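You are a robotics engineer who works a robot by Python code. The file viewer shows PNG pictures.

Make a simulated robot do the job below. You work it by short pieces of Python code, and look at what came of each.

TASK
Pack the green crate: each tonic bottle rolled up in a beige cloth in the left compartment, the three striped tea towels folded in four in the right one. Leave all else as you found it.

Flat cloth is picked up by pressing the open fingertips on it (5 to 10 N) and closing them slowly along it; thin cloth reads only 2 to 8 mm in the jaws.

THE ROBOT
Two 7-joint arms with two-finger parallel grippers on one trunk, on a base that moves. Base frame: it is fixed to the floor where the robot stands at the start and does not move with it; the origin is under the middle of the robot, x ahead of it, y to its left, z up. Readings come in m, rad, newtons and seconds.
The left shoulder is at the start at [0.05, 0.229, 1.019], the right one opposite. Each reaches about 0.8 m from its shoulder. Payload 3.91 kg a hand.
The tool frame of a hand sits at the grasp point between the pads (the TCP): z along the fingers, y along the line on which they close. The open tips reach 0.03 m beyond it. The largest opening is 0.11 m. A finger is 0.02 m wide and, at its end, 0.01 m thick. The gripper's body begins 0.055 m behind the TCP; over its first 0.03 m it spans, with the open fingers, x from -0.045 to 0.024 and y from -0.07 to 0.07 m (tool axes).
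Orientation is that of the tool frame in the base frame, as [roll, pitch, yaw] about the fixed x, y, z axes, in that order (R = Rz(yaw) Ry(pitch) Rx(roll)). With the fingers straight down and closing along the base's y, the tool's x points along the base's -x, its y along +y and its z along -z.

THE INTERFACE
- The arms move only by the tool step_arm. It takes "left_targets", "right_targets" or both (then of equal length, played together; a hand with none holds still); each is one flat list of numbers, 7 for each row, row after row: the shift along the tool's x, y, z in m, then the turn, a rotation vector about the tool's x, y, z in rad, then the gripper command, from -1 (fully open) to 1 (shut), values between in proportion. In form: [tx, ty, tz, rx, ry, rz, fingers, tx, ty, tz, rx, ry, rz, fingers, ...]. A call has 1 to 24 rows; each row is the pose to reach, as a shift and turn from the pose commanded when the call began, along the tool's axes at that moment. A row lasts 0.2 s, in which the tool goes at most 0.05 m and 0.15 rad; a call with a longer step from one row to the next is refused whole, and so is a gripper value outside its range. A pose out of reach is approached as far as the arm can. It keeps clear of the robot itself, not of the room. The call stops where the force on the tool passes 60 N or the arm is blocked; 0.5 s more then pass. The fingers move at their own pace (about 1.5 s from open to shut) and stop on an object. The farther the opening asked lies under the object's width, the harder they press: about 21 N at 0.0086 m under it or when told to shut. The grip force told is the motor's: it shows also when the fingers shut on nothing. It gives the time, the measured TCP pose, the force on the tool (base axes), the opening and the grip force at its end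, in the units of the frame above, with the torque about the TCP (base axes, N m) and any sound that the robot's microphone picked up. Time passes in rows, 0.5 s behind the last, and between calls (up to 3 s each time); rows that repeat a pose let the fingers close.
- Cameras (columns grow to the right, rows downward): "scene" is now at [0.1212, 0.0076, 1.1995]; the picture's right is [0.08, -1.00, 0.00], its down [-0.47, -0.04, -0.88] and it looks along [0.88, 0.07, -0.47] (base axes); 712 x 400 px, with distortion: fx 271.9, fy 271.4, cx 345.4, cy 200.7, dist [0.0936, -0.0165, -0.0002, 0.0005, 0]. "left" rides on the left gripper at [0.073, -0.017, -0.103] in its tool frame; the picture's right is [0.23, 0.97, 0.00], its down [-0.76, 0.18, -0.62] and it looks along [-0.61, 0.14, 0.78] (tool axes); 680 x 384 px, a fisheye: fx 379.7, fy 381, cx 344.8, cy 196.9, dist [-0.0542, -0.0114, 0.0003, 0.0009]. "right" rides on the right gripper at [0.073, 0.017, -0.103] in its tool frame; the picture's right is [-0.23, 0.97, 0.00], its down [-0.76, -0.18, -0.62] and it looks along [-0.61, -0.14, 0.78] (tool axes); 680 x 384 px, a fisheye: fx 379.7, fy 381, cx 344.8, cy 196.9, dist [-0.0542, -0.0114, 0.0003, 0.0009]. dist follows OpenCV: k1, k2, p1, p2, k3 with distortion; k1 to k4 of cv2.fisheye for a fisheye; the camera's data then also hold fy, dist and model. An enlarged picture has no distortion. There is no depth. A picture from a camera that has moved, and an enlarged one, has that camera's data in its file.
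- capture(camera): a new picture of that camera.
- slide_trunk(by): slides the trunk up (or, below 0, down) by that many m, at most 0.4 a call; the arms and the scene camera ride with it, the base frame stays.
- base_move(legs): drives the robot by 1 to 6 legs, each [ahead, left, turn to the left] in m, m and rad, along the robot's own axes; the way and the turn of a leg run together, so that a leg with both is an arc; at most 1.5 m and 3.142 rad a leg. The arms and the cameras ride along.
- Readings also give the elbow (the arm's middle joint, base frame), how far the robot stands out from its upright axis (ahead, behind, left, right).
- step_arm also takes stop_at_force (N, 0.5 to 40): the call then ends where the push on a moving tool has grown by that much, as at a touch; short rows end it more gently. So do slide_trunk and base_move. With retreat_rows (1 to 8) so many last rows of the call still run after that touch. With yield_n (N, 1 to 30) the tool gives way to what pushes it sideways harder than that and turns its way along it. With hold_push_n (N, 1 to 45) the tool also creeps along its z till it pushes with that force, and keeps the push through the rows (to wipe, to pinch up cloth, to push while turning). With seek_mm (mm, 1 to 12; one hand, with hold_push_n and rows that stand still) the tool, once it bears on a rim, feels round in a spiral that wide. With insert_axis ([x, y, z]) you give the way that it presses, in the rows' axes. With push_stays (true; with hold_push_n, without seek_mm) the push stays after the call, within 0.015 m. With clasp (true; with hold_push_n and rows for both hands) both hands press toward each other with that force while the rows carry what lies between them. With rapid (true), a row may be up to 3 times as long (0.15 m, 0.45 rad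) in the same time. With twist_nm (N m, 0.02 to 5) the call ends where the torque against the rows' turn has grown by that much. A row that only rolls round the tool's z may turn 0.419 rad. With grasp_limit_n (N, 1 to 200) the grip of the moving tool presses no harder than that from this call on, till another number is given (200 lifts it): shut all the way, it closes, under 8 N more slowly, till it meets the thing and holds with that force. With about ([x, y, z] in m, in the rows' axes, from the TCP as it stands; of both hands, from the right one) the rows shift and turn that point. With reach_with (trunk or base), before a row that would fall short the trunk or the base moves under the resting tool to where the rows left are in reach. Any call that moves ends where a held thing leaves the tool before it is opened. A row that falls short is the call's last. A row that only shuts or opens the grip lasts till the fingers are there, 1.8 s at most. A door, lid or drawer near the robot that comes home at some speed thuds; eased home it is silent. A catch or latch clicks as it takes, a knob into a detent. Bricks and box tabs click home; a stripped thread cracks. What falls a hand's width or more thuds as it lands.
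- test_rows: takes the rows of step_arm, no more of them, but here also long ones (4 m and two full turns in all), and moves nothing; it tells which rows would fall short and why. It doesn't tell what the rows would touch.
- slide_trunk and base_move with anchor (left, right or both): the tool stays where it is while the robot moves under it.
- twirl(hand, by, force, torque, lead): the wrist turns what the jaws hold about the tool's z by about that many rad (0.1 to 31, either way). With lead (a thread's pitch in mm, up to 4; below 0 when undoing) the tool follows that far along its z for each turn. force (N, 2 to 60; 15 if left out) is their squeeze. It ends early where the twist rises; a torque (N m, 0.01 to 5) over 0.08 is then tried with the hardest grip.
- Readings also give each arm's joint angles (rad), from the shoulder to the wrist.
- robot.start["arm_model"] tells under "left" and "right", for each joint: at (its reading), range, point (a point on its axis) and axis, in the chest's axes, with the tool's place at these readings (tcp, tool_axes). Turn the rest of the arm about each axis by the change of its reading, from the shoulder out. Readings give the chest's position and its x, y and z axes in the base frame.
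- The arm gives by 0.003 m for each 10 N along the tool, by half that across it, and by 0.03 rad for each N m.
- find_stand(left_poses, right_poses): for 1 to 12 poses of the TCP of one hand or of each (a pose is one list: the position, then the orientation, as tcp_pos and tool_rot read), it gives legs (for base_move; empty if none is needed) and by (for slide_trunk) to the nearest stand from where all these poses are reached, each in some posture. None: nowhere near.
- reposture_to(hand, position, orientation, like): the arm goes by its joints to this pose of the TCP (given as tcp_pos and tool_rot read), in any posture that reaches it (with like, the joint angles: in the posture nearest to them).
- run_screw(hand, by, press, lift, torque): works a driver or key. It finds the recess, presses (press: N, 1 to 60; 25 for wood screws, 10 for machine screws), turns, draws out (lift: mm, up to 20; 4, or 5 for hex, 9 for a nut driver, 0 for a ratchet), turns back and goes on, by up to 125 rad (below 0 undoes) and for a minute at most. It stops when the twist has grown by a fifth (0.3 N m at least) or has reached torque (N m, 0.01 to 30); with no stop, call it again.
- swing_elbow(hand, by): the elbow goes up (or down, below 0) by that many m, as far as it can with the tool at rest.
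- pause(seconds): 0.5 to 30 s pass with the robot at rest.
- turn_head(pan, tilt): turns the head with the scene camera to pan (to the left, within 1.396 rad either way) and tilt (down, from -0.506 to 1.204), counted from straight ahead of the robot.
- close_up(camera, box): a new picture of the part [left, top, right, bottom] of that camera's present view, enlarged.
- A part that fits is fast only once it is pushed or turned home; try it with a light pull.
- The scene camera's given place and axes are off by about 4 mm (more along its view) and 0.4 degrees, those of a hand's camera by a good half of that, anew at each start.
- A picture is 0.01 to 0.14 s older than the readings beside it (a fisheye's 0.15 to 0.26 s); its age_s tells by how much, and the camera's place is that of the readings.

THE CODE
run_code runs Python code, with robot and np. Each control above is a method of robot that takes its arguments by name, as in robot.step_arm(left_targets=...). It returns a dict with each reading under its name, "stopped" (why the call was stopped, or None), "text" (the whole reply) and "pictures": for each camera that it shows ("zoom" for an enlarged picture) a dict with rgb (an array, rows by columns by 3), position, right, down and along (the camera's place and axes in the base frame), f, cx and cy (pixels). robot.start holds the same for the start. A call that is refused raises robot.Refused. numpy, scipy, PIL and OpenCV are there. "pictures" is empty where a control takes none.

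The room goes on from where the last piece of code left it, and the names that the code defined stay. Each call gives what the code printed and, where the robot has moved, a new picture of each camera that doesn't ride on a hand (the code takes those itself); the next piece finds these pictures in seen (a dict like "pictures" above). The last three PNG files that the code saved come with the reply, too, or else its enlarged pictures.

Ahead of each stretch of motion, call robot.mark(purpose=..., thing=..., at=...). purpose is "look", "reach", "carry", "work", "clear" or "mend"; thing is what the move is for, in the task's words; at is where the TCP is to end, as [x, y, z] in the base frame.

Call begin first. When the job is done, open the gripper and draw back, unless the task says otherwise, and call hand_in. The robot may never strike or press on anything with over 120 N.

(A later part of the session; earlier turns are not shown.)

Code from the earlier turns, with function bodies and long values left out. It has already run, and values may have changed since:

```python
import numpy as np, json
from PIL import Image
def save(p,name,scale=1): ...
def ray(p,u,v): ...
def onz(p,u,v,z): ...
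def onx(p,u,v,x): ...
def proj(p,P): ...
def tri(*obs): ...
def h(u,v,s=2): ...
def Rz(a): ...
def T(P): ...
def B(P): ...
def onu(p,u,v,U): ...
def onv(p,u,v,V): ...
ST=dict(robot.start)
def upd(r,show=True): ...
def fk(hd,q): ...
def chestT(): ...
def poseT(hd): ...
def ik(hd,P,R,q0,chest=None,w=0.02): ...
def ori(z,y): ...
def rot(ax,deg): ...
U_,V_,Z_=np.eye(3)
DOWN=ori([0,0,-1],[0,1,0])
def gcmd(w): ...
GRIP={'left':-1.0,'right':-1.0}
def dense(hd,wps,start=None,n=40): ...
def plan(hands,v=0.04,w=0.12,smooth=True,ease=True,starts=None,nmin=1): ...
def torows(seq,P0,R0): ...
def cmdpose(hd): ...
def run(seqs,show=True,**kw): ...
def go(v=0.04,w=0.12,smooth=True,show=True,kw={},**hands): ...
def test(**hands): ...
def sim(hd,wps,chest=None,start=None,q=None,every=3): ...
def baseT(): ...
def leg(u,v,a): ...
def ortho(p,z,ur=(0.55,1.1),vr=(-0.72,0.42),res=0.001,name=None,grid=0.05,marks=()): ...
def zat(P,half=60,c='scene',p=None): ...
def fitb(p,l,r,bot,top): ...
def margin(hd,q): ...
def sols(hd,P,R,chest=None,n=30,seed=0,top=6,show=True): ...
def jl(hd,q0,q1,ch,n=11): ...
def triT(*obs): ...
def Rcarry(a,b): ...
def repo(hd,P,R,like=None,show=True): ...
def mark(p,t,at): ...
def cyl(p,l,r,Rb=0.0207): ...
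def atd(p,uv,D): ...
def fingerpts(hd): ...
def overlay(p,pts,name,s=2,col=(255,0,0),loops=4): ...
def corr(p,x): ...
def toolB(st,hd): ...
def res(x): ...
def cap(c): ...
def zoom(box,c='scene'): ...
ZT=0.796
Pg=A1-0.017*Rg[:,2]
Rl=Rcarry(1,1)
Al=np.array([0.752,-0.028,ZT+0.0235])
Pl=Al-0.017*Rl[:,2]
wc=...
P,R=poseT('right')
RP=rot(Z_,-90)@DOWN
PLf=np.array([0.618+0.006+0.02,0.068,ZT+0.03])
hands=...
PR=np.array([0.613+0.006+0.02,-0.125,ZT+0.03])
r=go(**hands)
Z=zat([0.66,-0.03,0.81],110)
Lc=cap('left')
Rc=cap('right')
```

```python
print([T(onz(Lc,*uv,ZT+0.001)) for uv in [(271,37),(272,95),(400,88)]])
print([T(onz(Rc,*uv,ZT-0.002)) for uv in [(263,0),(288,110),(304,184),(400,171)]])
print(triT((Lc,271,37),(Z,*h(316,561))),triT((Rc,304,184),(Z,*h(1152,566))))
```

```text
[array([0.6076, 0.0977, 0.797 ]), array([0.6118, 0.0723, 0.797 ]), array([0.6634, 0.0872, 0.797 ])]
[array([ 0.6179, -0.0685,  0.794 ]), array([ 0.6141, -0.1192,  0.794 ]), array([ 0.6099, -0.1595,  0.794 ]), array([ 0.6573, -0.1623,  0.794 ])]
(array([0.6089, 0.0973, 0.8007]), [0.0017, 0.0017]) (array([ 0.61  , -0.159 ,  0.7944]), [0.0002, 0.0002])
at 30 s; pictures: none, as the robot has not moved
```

```python
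mark('reach','near corners of the first beige cloth',PR)
Pl0,_=poseT('left');Pr0,_=poseT('right')
pl=np.array([0.641,0.068,0.834]); pr=np.array([0.640,-0.125,0.831])
g=gcmd(0.04)
r=run({'left':[((Pl0+pl)/2,RP,g)]+[(pl,RP,g)]*5,'right':[((Pr0+pr)/2,RP,g)]+[(pr,RP,g)]*5},hold_push_n=7)
def pinch(hds,w0,shift,n=7,push=7):
    sq={}
    for hd in hds:
        P,R=poseT(hd); ws=list(np.linspace(w0,0.013,n+1)[1:])+[0.004,0,0]
        sq[hd]=[(P+np.array(shift[hd])*(w0-max(w,0.004))/2,R,gcmd(w)) for w in ws]
    return run(sq,hold_push_n=push)
if min(ST['left_wrist_force'][2],ST['right_wrist_force'][2])>4:
    r=pinch(['left','right'],0.04,dict(left=U_,right=U_))
def hands_pic(name='LR'):
    global Lc,Rc
    Lc=cap('left');Rc=cap('right'); Image.fromarray(np.hstack([Lc['rgb'],Rc['rgb']]).astype(np.uint8)).save(name+'.png')
Z=zat([0.66,-0.03,0.81],110); save(Z,'Z',2); hands_pic()
```

```text
L tcpT [0.6403 0.0681 0.8291] w 0.0414 g 0.0 F [0.3, 1.4, 7.2] elbT [0.5734 0.3339 1.141 ] q [1.67, 0.309, -2.014, 1.731, 1.6, -1.15, -0.175]
R tcpT [ 0.6404 -0.1245  0.8287] w 0.0394 g 0.1 F [-0.6, -1.0, 7.0] elbT [ 0.4896 -0.3833  0.9939] q [1.019, 0.689, -1.22, 1.894, 1.164, -1.677, 2.674]
t 31.2 stopped: None
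  | left joints allow a turn about the tool's z of: [2.793, -3.142] / right joints allow a turn about the tool's z of: [0.349, -5.76]
L tcpT [0.658  0.0676 0.8287] w 0.002 g 21.2 F [0.6, -0.9, 4.9] elbT [0.5733 0.3326 1.1361] q [1.655, 0.307, -1.998, 1.67, 1.609, -1.154, -0.236]
R tcpT [ 0.6579 -0.1242  0.8287] w 0.0068 g 7.1 F [-1.0, 1.1, 9.3] elbT [ 0.4954 -0.377   0.994 ] q [1.031, 0.661, -1.211, 1.822, 1.166, -1.674, 2.63]
t 38.2 stopped: None
  | left joints allow a turn about the tool's z of: [2.618, -3.491] / right joints allow a turn about the tool's z of: [0.349, -5.76]
at 38 s; pictures: scene, Z.png, LR.png
```

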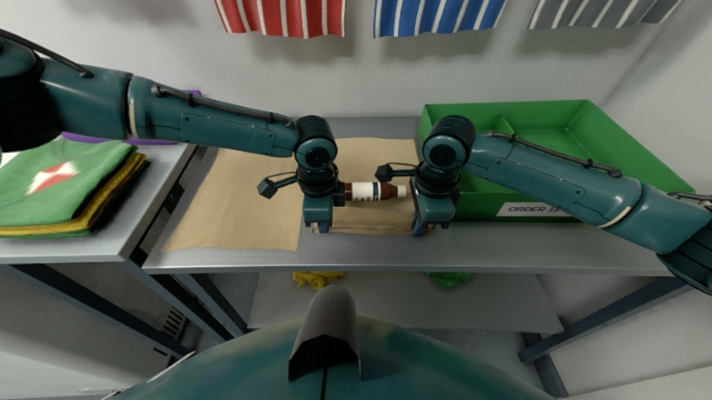

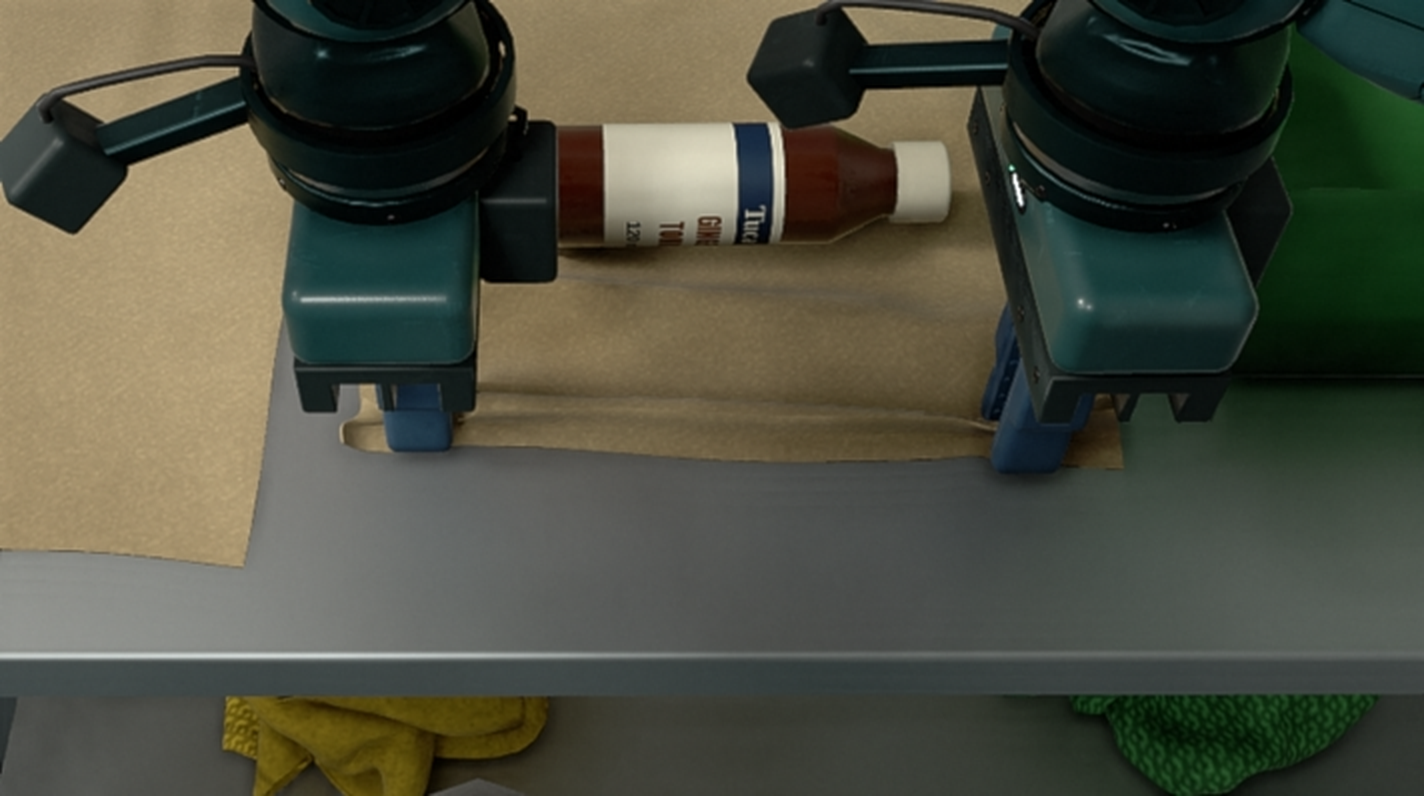

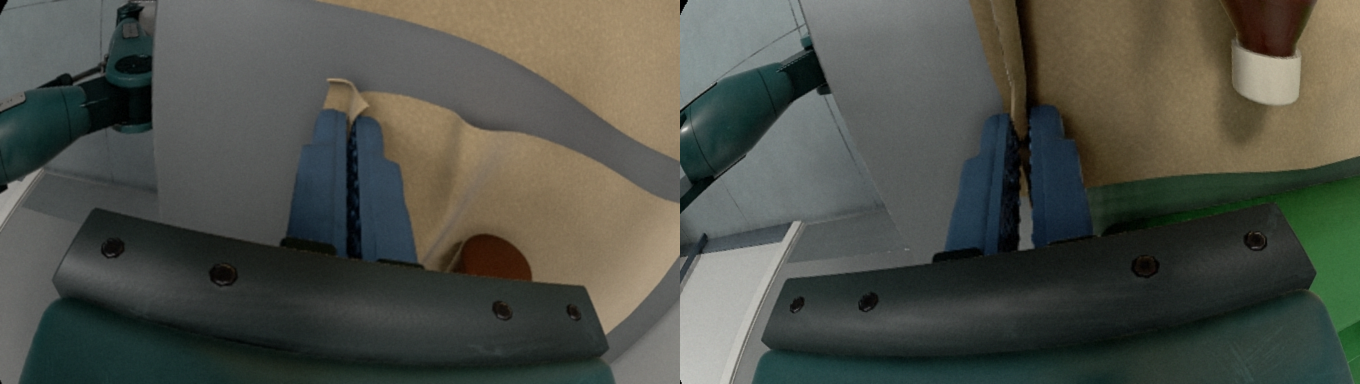

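```python
ZT=0.798; ZC=0.829
def both(pts,vl,vr,Rl_=RP,Rr_=RP,g=1):
    return dict(left=[([u,vl,ZC+z],Rl_,g) for u,z in pts],right=[([u,vr,ZC+z],Rr_,g) for u,z in pts])
mark('work','first beige cloth',[0.80,-0.125,ZC+0.025])
r=go(v=0.016,**both([(0.662,0.014),(0.677,0.044),(0.703,0.068),(0.735,0.076),(0.768,0.066)],0.067,-0.124))
Z=zat([0.74,-0.03,0.83],110); save(Z,'Z',2); hands_pic()
```

```text
L tcpT [0.7686 0.0681 0.8913] w 0.002 g 21.2 F [-0.1, -0.4, -0.3] elbT [0.58   0.2926 1.1439] q [1.676, 0.176, -1.885, 1.157, 1.789, -1.351, -0.625]
R tcpT [ 0.7687 -0.1242  0.891 ] w 0.0068 g 6.4 F [0.0, 0.7, 0.2] elbT [ 0.5474 -0.3194  1.034 ] q [1.246, 0.449, -1.155, 1.328, 1.215, -1.761, 2.358]
t 41.0 stopped: None
  | left joints allow a turn about the tool's z of: [2.269, -3.665] / right joints allow a turn about the tool's z of: [0.698, -5.411]
at 41 s; pictures: scene, Z.png, LR.png
```

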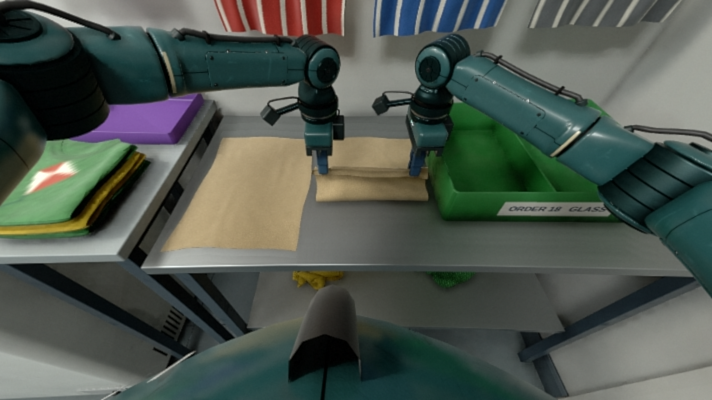

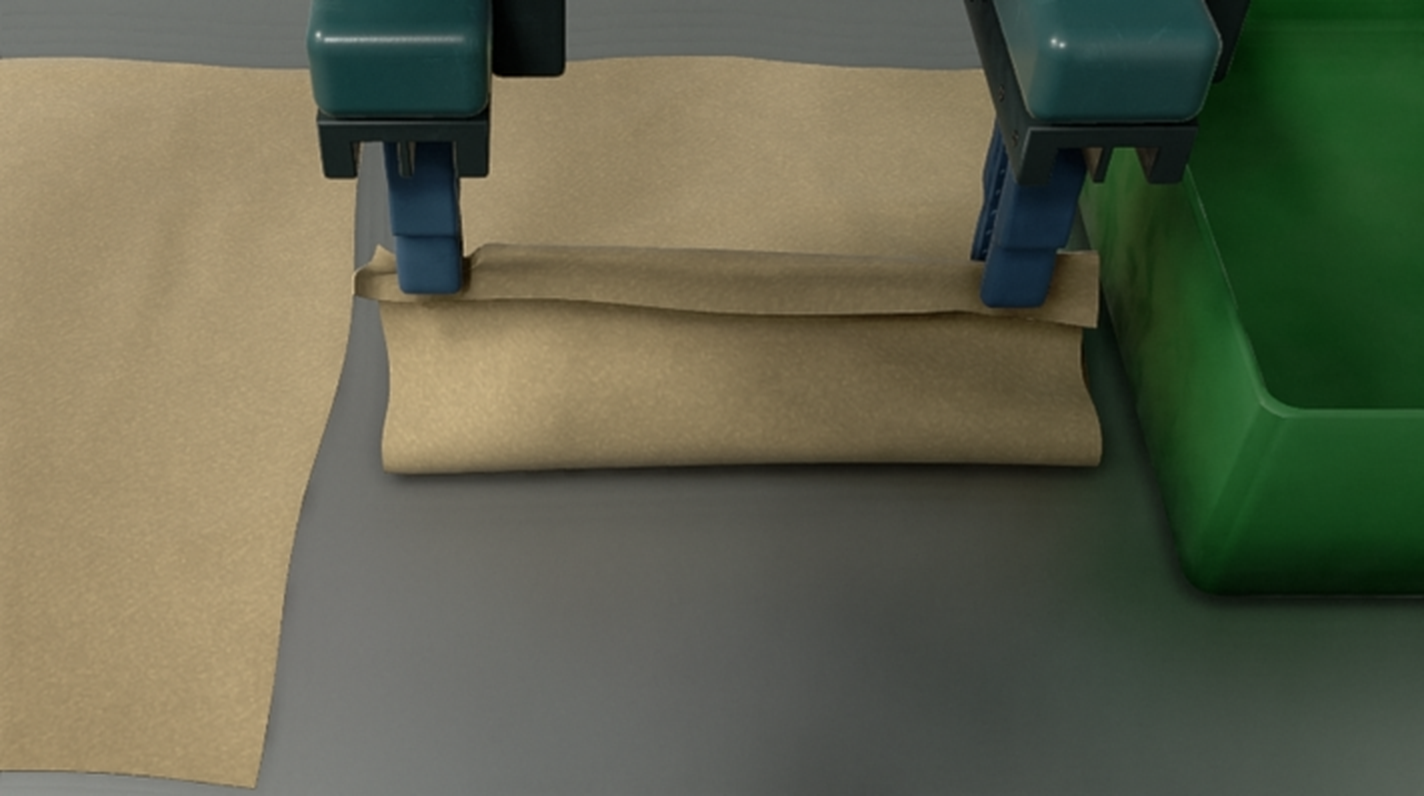

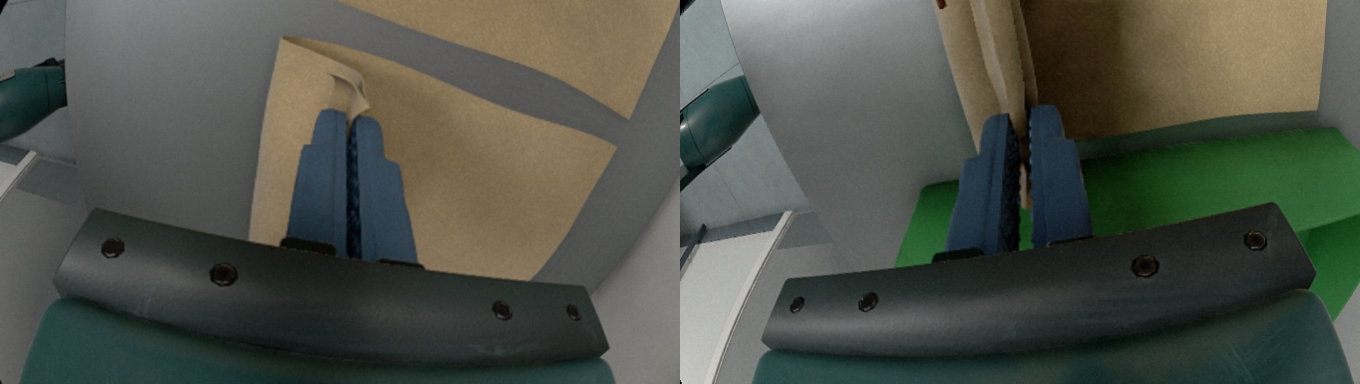

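```python
r=go(v=0.012,**both([(0.79,0.052),(0.806,0.028)],0.067,-0.124))
Z=zat([0.78,-0.03,0.83],100); save(Z,'Z',2); hands_pic()
```

```text
L tcpT [0.806  0.0667 0.8563] w 0.002 g 20.9 F [-0.1, 0.0, 0.0] elbT [0.5832 0.2567 1.1119] q [1.567, 0.061, -1.876, 0.857, 1.77, -1.342, -0.798]
R tcpT [ 0.806  -0.1239  0.857 ] w 0.0064 g 5.4 F [0.0, 0.5, 0.4] elbT [ 0.5561 -0.2914  1.0331] q [1.251, 0.356, -1.204, 1.082, 1.189, -1.642, 2.225]
t 42.9 stopped: None
  | left joints allow a turn about the tool's z of: [2.094, -3.84] / right joints allow a turn about the tool's z of: [0.873, -5.236]
at 43 s; pictures: scene, Z.png, LR.png
```

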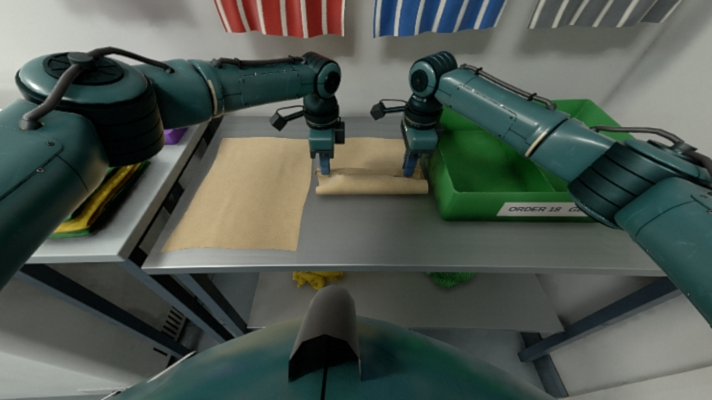

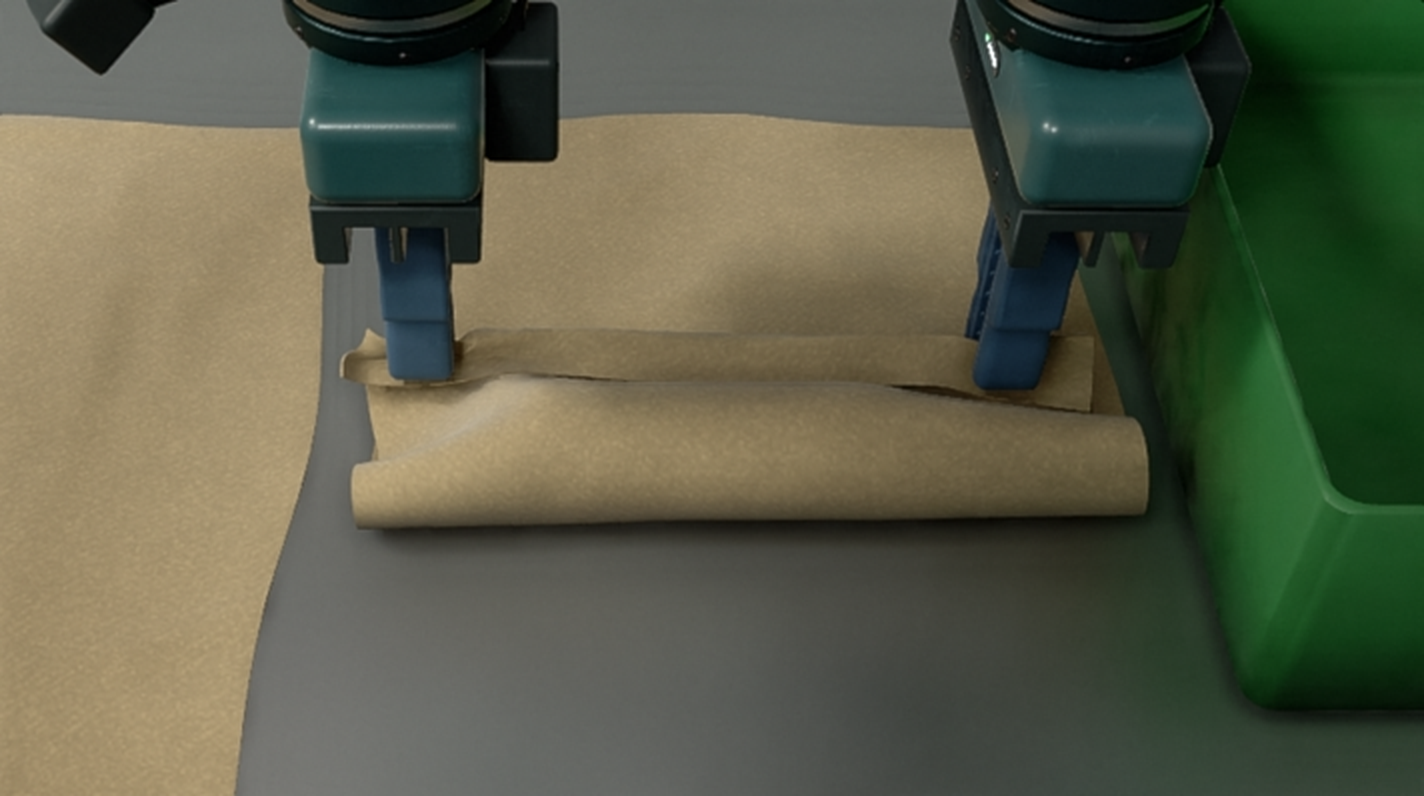

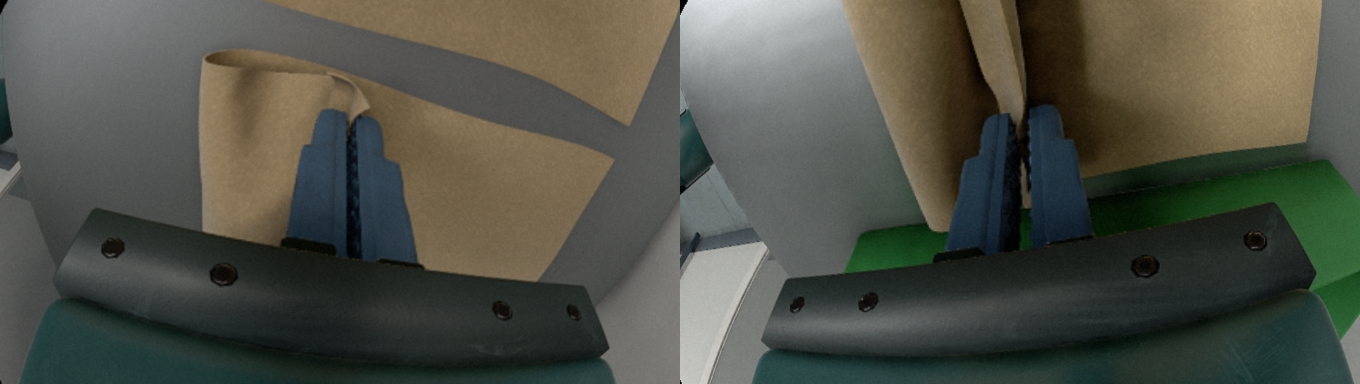

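```python
def rollpos(p,near,far,zc=None):
    o,d1=ray(p,*h(*near)); o,d2=ray(p,*h(*far)); o=T(o);d1=T(d1);d2=T(d2)
    a1=np.arctan2(d1[2],d1[0]);a2=np.arctan2(d2[2],d2[0]); am=(a1+a2)/2; ha=abs(a1-a2)/2
    D=(o[2]-ZT)/(np.sin(ha)-np.sin(am)); return dict(u=o[0]+D*np.cos(am),R=D*np.sin(ha))
print(rollpos(Z,(700,521),(700,382)))
sq=plan(both([(0.808,0.008)],0.067,-0.124),v=0.01)
for hd in sq:
    P,R,_=sq[hd][-1]
    sq[hd]+=[(P+[0.004,0,0.001],R,gcmd(0.014)),(P+[0.008,0,0.003],R,gcmd(0.024)),(P+[0.010,0,0.015],R,gcmd(0.028)),(P+[0.010,0,0.035],R,gcmd(0.028)),(P+[0.006,0,0.055],R,gcmd(0.028))]
r=run(sq)
Z=zat([0.78,-0.03,0.83],100); save(Z,'Z',2); hands_pic()
```

```text
{'u': np.float64(0.7671746733591718), 'R': np.float64(0.022130123942681552)}
L tcpT [0.8145 0.0669 0.8921] w 0.0277 g 0.1 F [0.1, 0.0, -0.3] elbT [0.5829 0.2538 1.1301] q [1.628, 0.052, -1.869, 0.824, 1.822, -1.393, -0.831]
R tcpT [ 0.8141 -0.1247  0.8919] w 0.0279 g 0.1 F [0.2, 0.3, 0.2] elbT [ 0.563  -0.2872  1.048 ] q [1.307, 0.339, -1.166, 1.051, 1.201, -1.705, 2.206]
t 45.3 stopped: None
  | left joints allow a turn about the tool's z of: [2.094, -3.84] / right joints allow a turn about the tool's z of: [0.873, -5.236]
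at 45 s; pictures: scene, Z.png, LR.png
```

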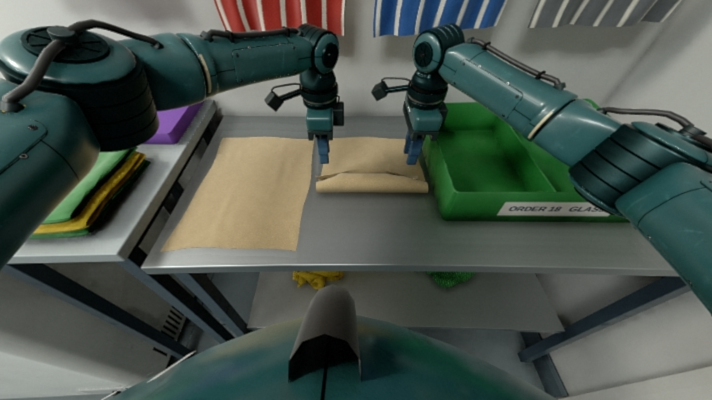

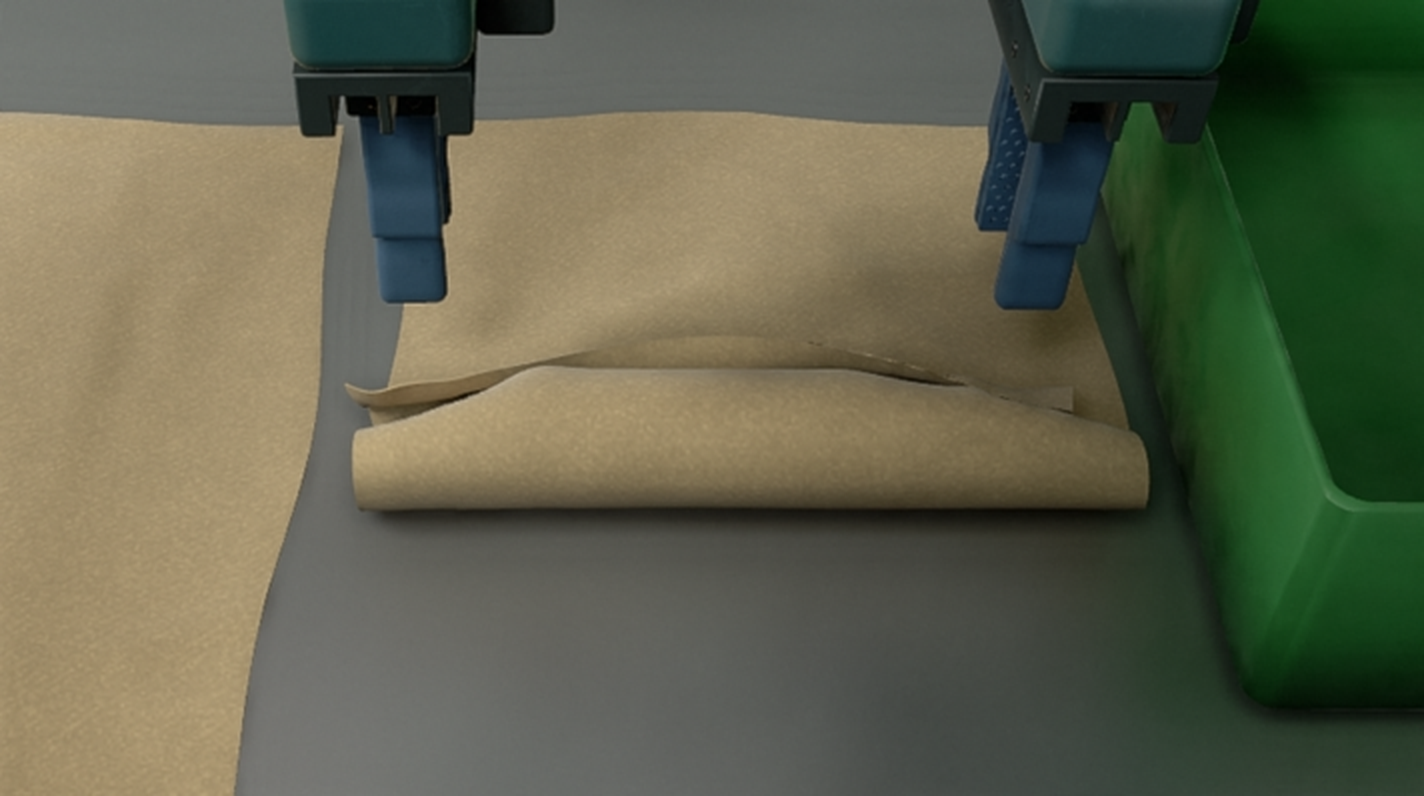

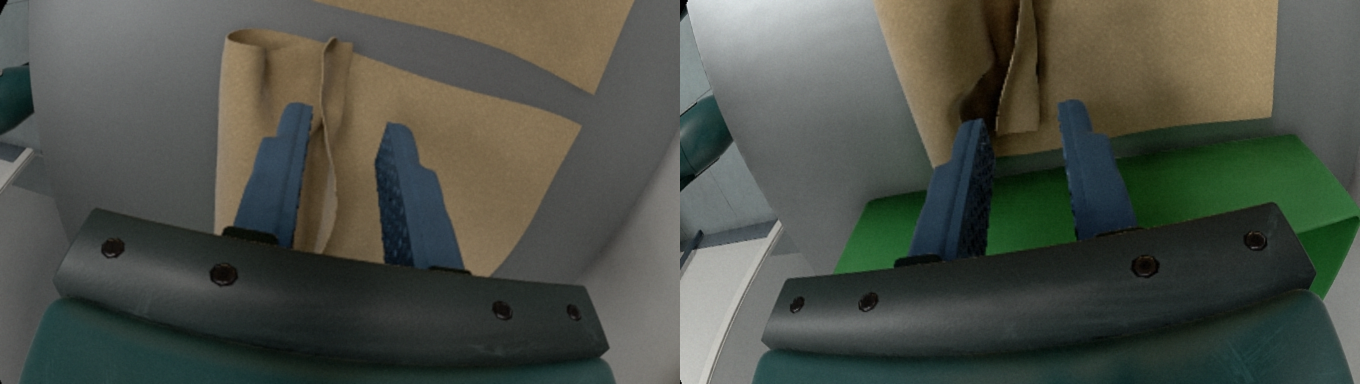

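```python
rp=rollpos(Z,(700,509),(700,367)); print(rp)
print('body ends',T(onz(Z,*h(540,367),ZT+0.038)),T(onz(Z,*h(865,370),ZT+0.038)),'far edge',T(onz(Z,*h(700,112),ZT)),T(onz(Z,*h(480,125),ZT)))
def stroke(uc,v,Rr,Rt,w,a0=38,a1=38,pen=0.001,maxtravel=1,step=0.0075):
    """TCP path that rolls a cylinder (centre uc, radius Rr) forward under the two fingertips"""
    pts=[]
    for sgn in(1,-1):
        for y in np.linspace(0,0.008,9): pts.append([0,sgn*(w/2+y),0.03])
        for a in np.linspace(0,np.pi/2,6): pts.append([0,sgn*(w/2+0.008+0.002*np.sin(a)),0.028+0.002*np.cos(a)])
    p=np.array(pts)@Rt.T; xs=np.linspace(p[:,0].max()+Rr*.99,p[:,0].min()-Rr*.99,1500)
    d=Rr**2-(p[None,:,0]-xs[:,None])**2
    zc=np.where(d>0,p[None,:,2]-np.sqrt(np.maximum(d,0)),9).min(1)
    sl=np.degrees(np.arctan2(np.diff(zc),-np.diff(xs)))
    i0=np.argmax(sl>-a0); i1=len(sl)-np.argmax(sl[::-1]<a1)
    xs=xs[i0:i1];zc=zc[i0:i1]; s=np.r_[0,np.cumsum(np.hypot(np.diff(xs),np.diff(zc)))]
    L=min(s[-1],maxtravel); n=int(np.ceil(L/step)); ss=np.linspace(0,L,n+1)
    path=[np.array([uc+t-np.interp(t,s,xs),v,ZT+Rr-np.interp(t,s,zc)-pen]) for t in ss]
    return path,L,np.abs(sl[i0:i1]).max()
Rt=rot(V_,-14)@RP
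path,L,ms=stroke(rp['u'],-0.022,0.0235,Rt,0.026); print(np.array(path),L,ms)
_=test(right=[(path[0]+[0,0,0.01],Rt),(path[0],Rt),(path[-1],Rt)])
```

```text
{'u': np.float64(0.771786213972709), 'R': np.float64(0.022660944821788542)}
body ends [0.789  0.0282 0.836 ] [ 0.7867 -0.0756  0.836 ] far edge [ 0.9769 -0.0351  0.798 ] [0.9691 0.0524 0.798 ]
[[ 0.7291 -0.022   0.8628]
 [ 0.7422 -0.022   0.8663]
 [ 0.756  -0.022   0.8682]
 [ 0.7698 -0.022   0.8698]
 [ 0.7838 -0.022   0.8696]
 [ 0.7969 -0.022   0.8706]
 [ 0.8098 -0.022   0.8743]
 [ 0.8236 -0.022   0.8763]
 [ 0.8374 -0.022   0.8779]
 [ 0.8514 -0.022   0.8781]
 [ 0.8652 -0.022   0.8763]
 [ 0.8783 -0.022   0.8728]] 0.07716316760154263 47.294359602960654
TEST: every row is in reach
at 45 s; pictures: scene
```

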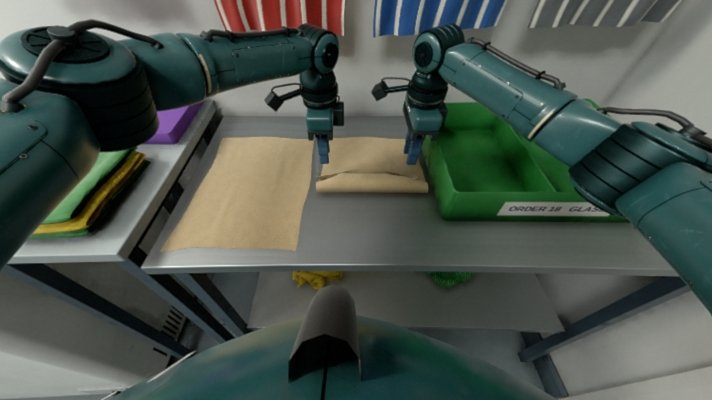

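```python
Rt=rot(V_,-11)@RP; W=0.024
path,L,ms=stroke(rp['u'],-0.024,0.0232,Rt,W,step=0.005); print(L,ms)
mark('work','first tonic bottle in its beige cloth',path[-1])
r=go(v=0.03,show=False,left=[([0.77,0.13,0.93],RP),([0.70,0.19,0.98],RP),([0.66,0.21,1.0],RP,gcmd(0.04))],
     right=[([0.775,-0.075,0.897],rot(V_,-5)@RP),(path[0]+[-0.002,-0.004,0.02],Rt,gcmd(W)),(path[0]+[0,0,0.003],Rt,gcmd(W))])
g=gcmd(W)
P0,_=poseT('right')
sq=[(p+[0,0,0.001],Rt,g) for p in [path[0]]+path]
r=run({'right':sq},hold_push_n=4)
Z=zat([0.84,-0.03,0.83],100); save(Z,'Z',2); hands_pic()
```

```text
0.075035739918965 41.962225553461934
L tcpT [0.6598 0.2101 1.0003] w 0.04 g 0.1 F [0.1, 0.1, -0.2] elbT [0.4913 0.4587 1.2071] q [1.981, 0.77, -1.857, 1.862, 1.85, -1.494, -0.529]
R tcpT [ 0.8777 -0.0239  0.8703] w 0.0242 g 0.3 F [-1.0, 0.0, 4.2] elbT [ 0.5754 -0.1636  1.0621] q [1.361, -0.061, -1.187, 0.525, 1.025, -1.419, 2.121]
t 51.9 stopped: None
  | right joints allow a turn about the tool's z of: [0.873, -5.061]
at 52 s; pictures: scene, Z.png, LR.png
```

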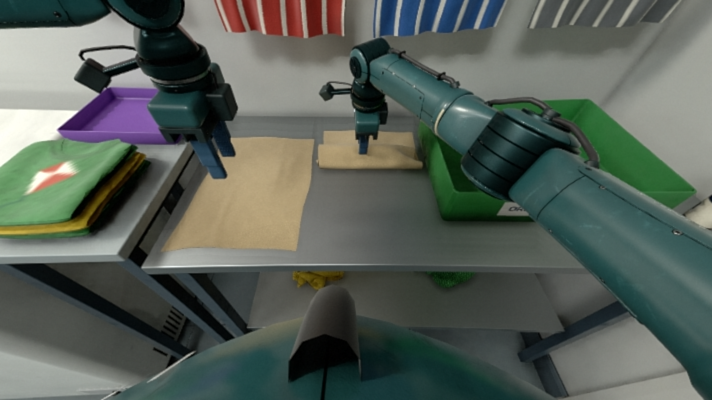

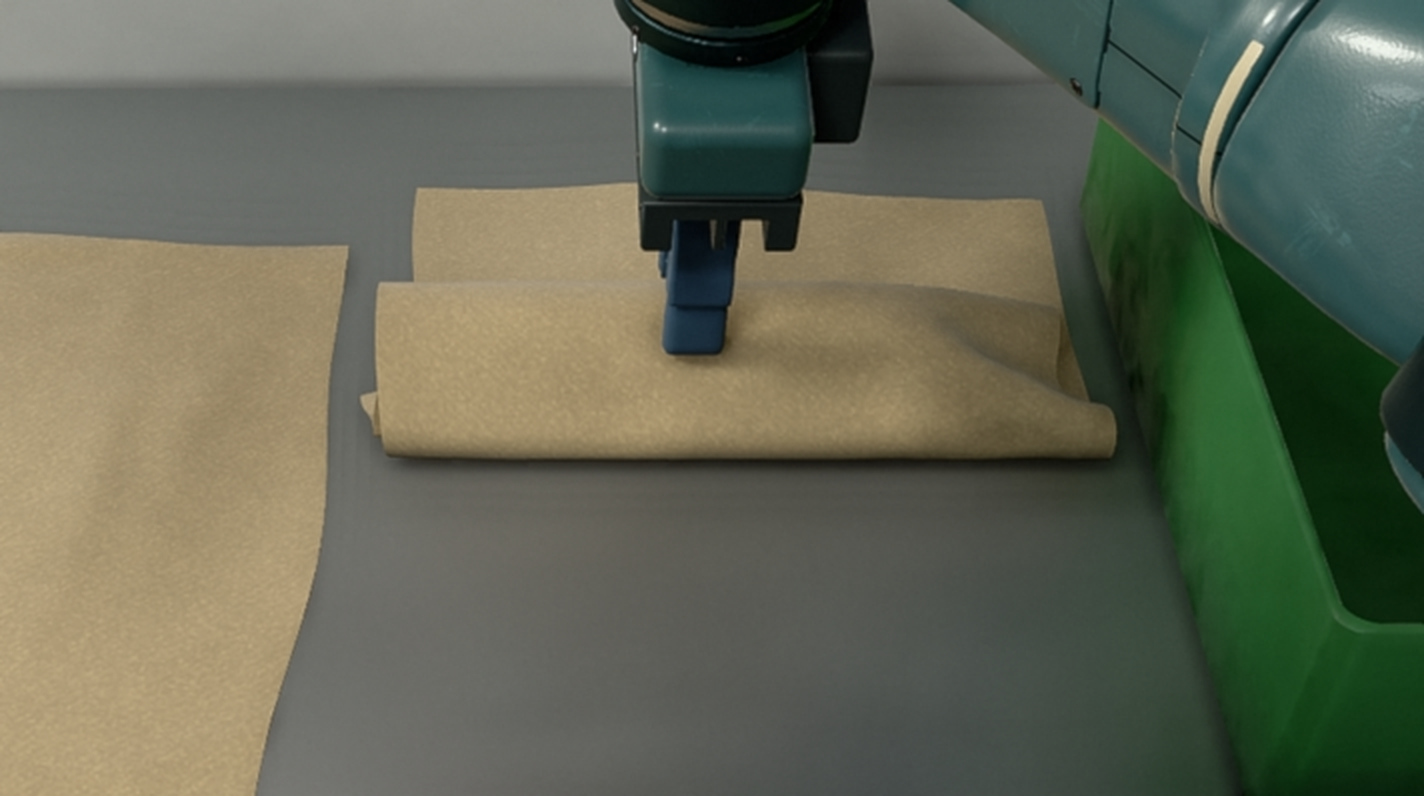

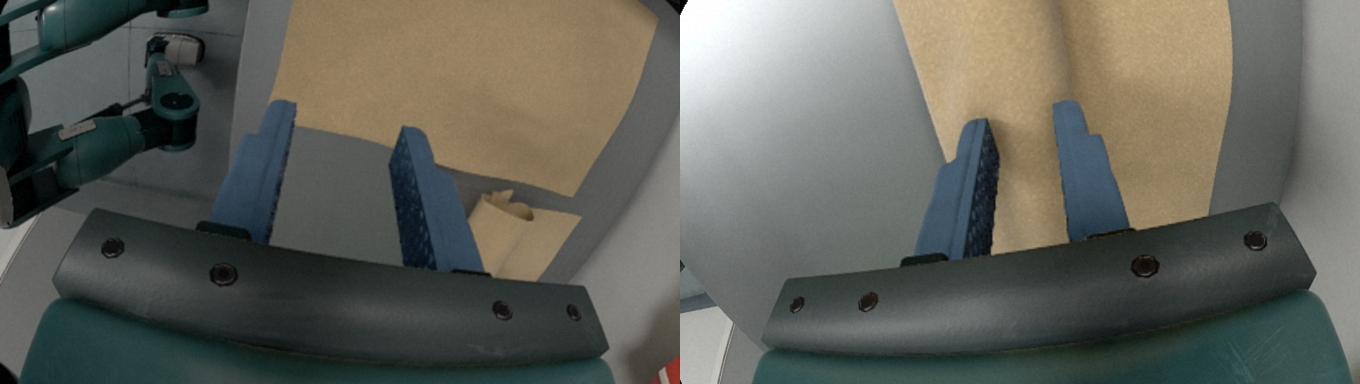

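```python
print(rollpos(Z,(600,458),(600,283)))
print('far edge',T(onz(Z,*h(620,184),ZT)),T(onz(Z,*h(417,188),ZT)),'near',T(onz(Z,*h(600,458),ZT+0.008)),'top',T(onz(Z,*h(600,283),ZT+0.038)))
ZLc=zoom([460,170,600,270],'left'); save(ZLc,'ZLc',1.5)
save(Rc,'Rc',2)
print([T(onz(Rc,*uv,ZT+z)) for uv,z in [((213,0),0.008),((268,162),0.008),((378,0),0.03),((550,50),0)]])
```

```text
{'u': np.float64(0.8561774196729485), 'R': np.float64(0.029753107095008013)}
far edge [ 1.0098 -0.0014  0.798 ] [1.0077 0.0814 0.798 ] near [0.8359 0.01   0.806 ] top [0.8945 0.0093 0.836 ]
[array([0.8447, 0.0391, 0.806 ]), array([ 0.8431, -0.0475,  0.806 ]), array([0.909 , 0.0211, 0.828 ]), array([ 1.0193, -0.0278,  0.798 ])]
at 52 s; pictures: ZLc.png, Rc.png
```

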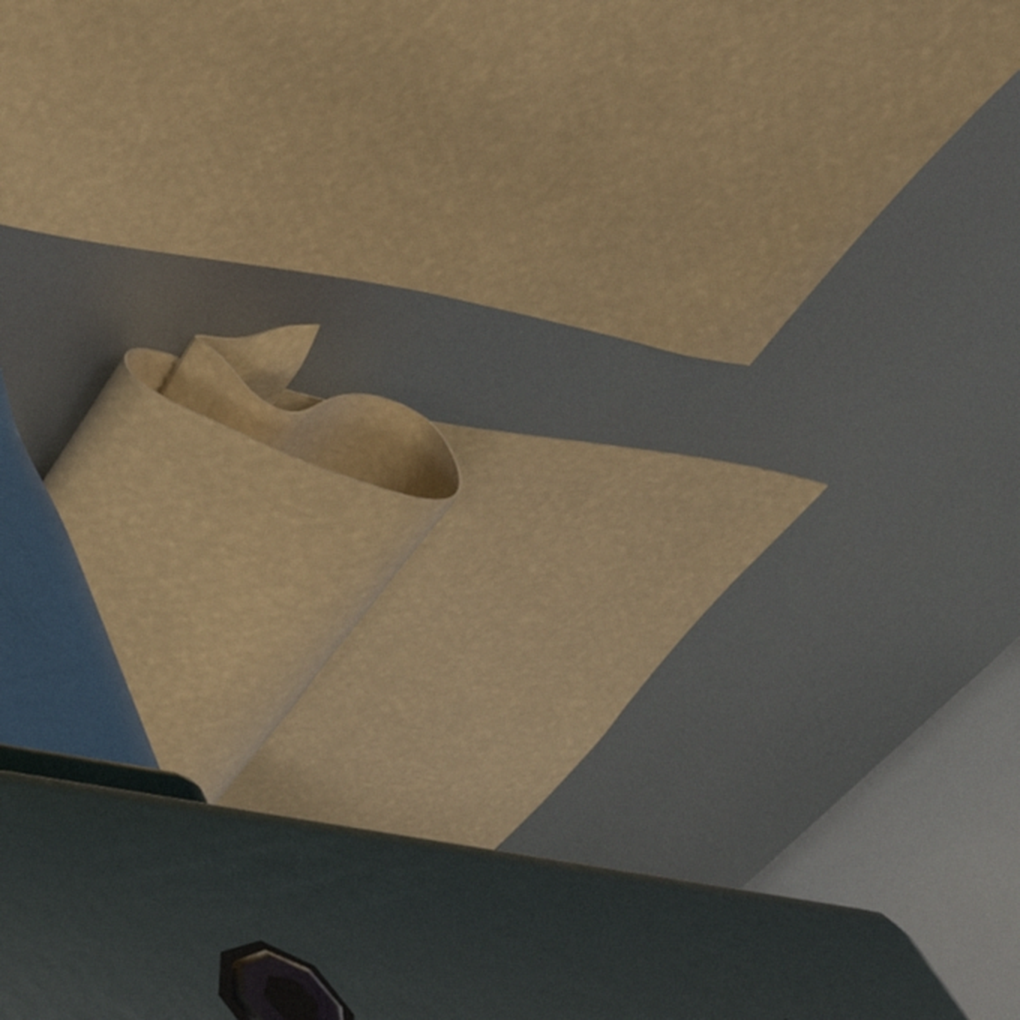

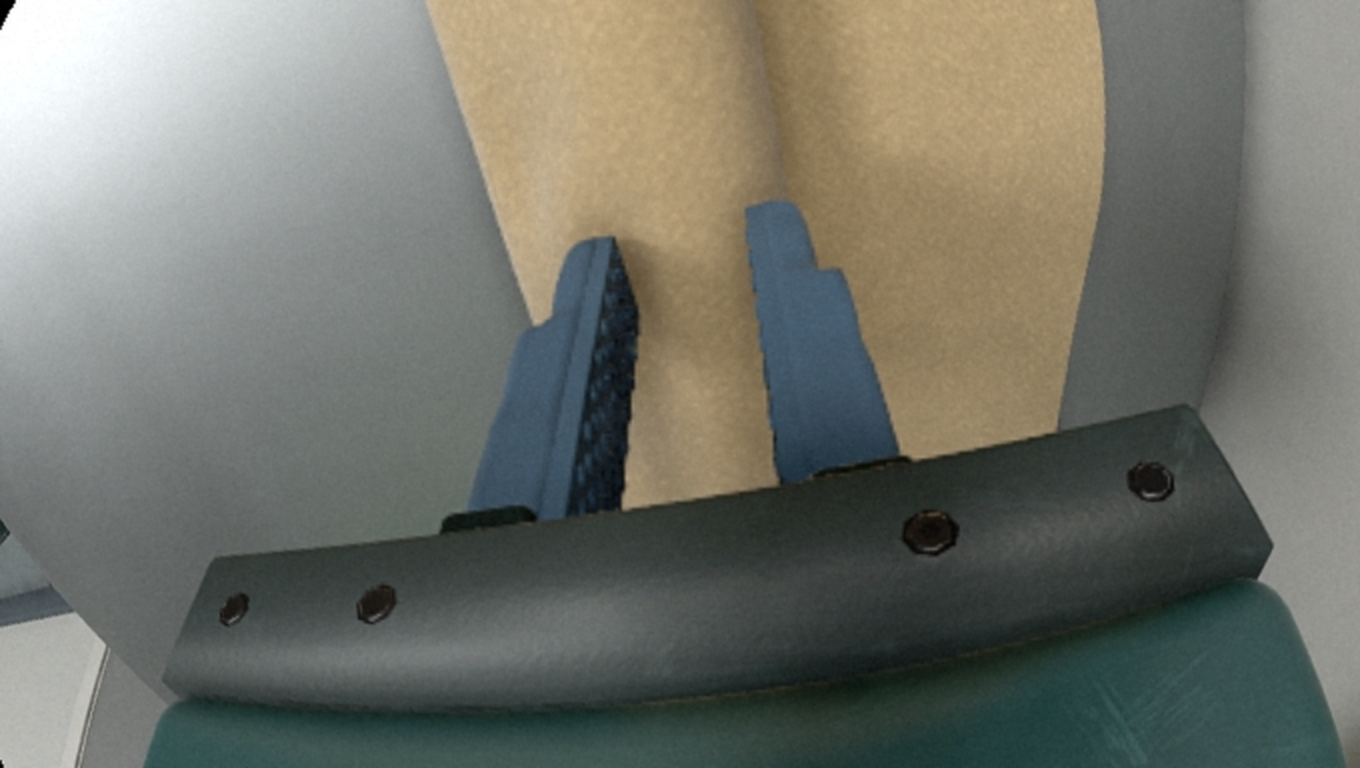

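```python
Rt=rot(V_,-12)@RP
P,R=poseT('right')
Pq=np.array([0.8735,-0.024,0.8445])
mark('work','first tonic bottle in its beige cloth',[0.67,-0.024,0.844])
sq=[(P+[-0.001,0,0.006],Rt,gcmd(0.035)),(P+[-0.003,0,0.008],Rt,gcmd(0.055)),(P+[-0.004,0,0.004],Rt,gcmd(0.075)),(Pq+[0,0,0.018],Rt,gcmd(0.088)),(Pq+[0,0,0.007],Rt,gcmd(0.09)),(Pq,Rt,gcmd(0.09)),(Pq,Rt,gcmd(0.07)),(Pq-[0,0,0.001],Rt,gcmd(0.055)),(Pq-[0,0,0.001],Rt,gcmd(0.036))]
r=run({'right':sq})
Z=zat([0.86,-0.03,0.83],90); save(Z,'Z',1.5); ZLc=zoom([460,170,600,270],'left'); save(ZLc,'ZLc',1)
```

```text
L tcpT [0.6601 0.21   1.0001] w 0.04 g 0.0 F [0.2, 0.0, -0.2] elbT [0.4913 0.4587 1.2071] q [1.981, 0.77, -1.857, 1.862, 1.85, -1.494, -0.529]
R tcpT [ 0.8743 -0.0238  0.8413] w 0.0442 g 18.7 F [0.3, 0.2, 0.0] elbT [ 0.5726 -0.1693  1.044 ] q [1.302, -0.042, -1.194, 0.571, 0.988, -1.372, 2.149]
t 54.7 stopped: None
  | right joints allow a turn about the tool's z of: [0.873, -5.061]
at 55 s; pictures: scene, Z.png, ZLc.png
```

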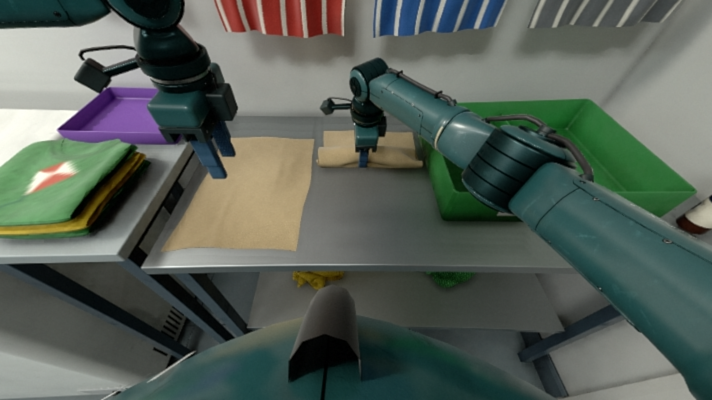

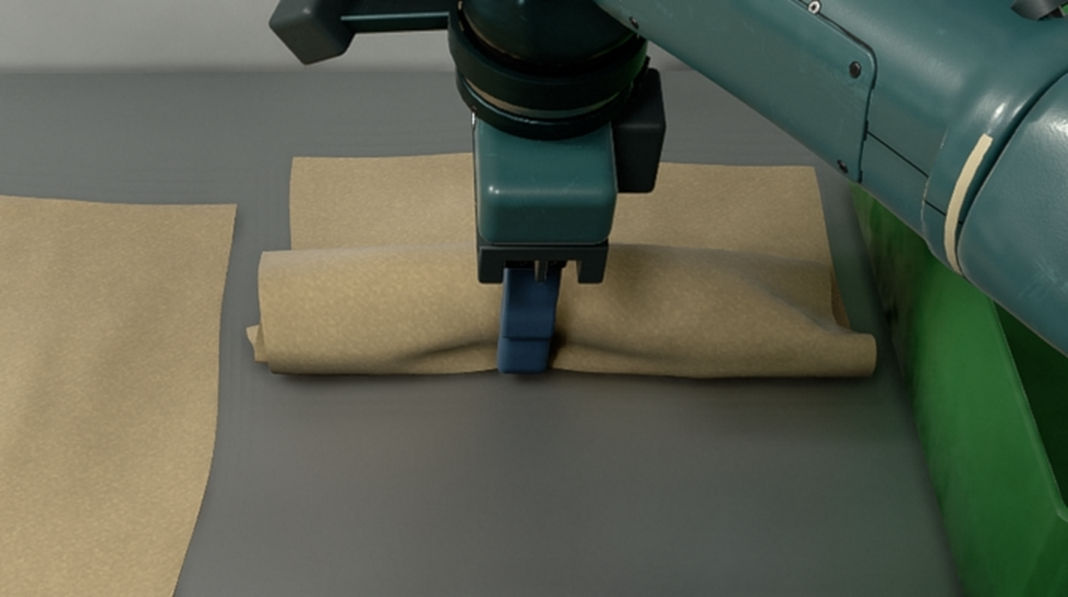

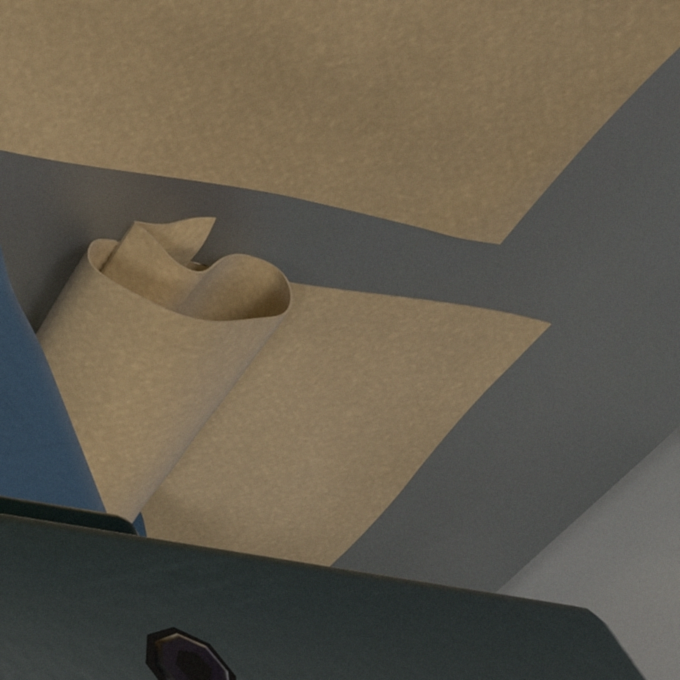

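```python
P,R=poseT('right'); C0=P+R[:,2]*((P[2]-(ZT+0.0225))/-R[2,2]); dax=np.linalg.norm(C0-P); print(C0,dax)
def heldpose(C,tilt): 
    R=rot(V_,-tilt)@RP; return (np.array(C)-dax*R[:,2],R)
C1=np.array([0.675,-0.024,C0[2]+0.0008])
r=go(v=0.025,show=False,right=[heldpose((C0+C1)/2+[0,0,0.0005],2),heldpose(C1,-9)])
P,R=heldpose(C1,-9)
W=0.022; Rt=rot(V_,-3)@RP
path,L,ms=stroke(C1[0],-0.024,0.0228,Rt,W,a0=25,a1=35,step=0.005); print(L,ms,path[0],path[-1])
sq=[(P,R,gcmd(0.05)),(P+[0,0,0.002],R,gcmd(0.06)),(P+[0.002,0,0.02],rot(V_,5)@RP,gcmd(0.06)),(P+[-0.006,0,0.037],RP,gcmd(0.052)),(path[0]+[0.008,0,0.012],Rt,gcmd(0.035)),(path[0]+[0,0,0.006],Rt,gcmd(W))]
r=run({'right':sq})
Z=zat([0.72,-0.03,0.83],110); save(Z,'Z',1.5); hands_pic()
```

```text
[ 0.8787 -0.0239  0.8205] 0.021265419375933434
0.06461983100199443 34.9207602295794 [ 0.6442 -0.024   0.8693] [ 0.7712 -0.024   0.8691]
L tcpT [0.6601 0.21   1.0001] w 0.04 g 0.2 F [0.0, 0.1, -0.1] elbT [0.4911 0.459  1.207 ] q [1.981, 0.77, -1.857, 1.862, 1.85, -1.494, -0.529]
R tcpT [ 0.6441 -0.0233  0.8763] w 0.0216 g 0.1 F [0.3, 0.0, 0.0] elbT [ 0.5354 -0.2957  0.9841] q [1.072, 0.368, -1.159, 1.82, 1.101, -1.859, 2.843]
t 58.9 stopped: None
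  | right joints allow a turn about the tool's z of: [0.175, -5.934]
at 59 s; pictures: scene, Z.png, LR.png
```

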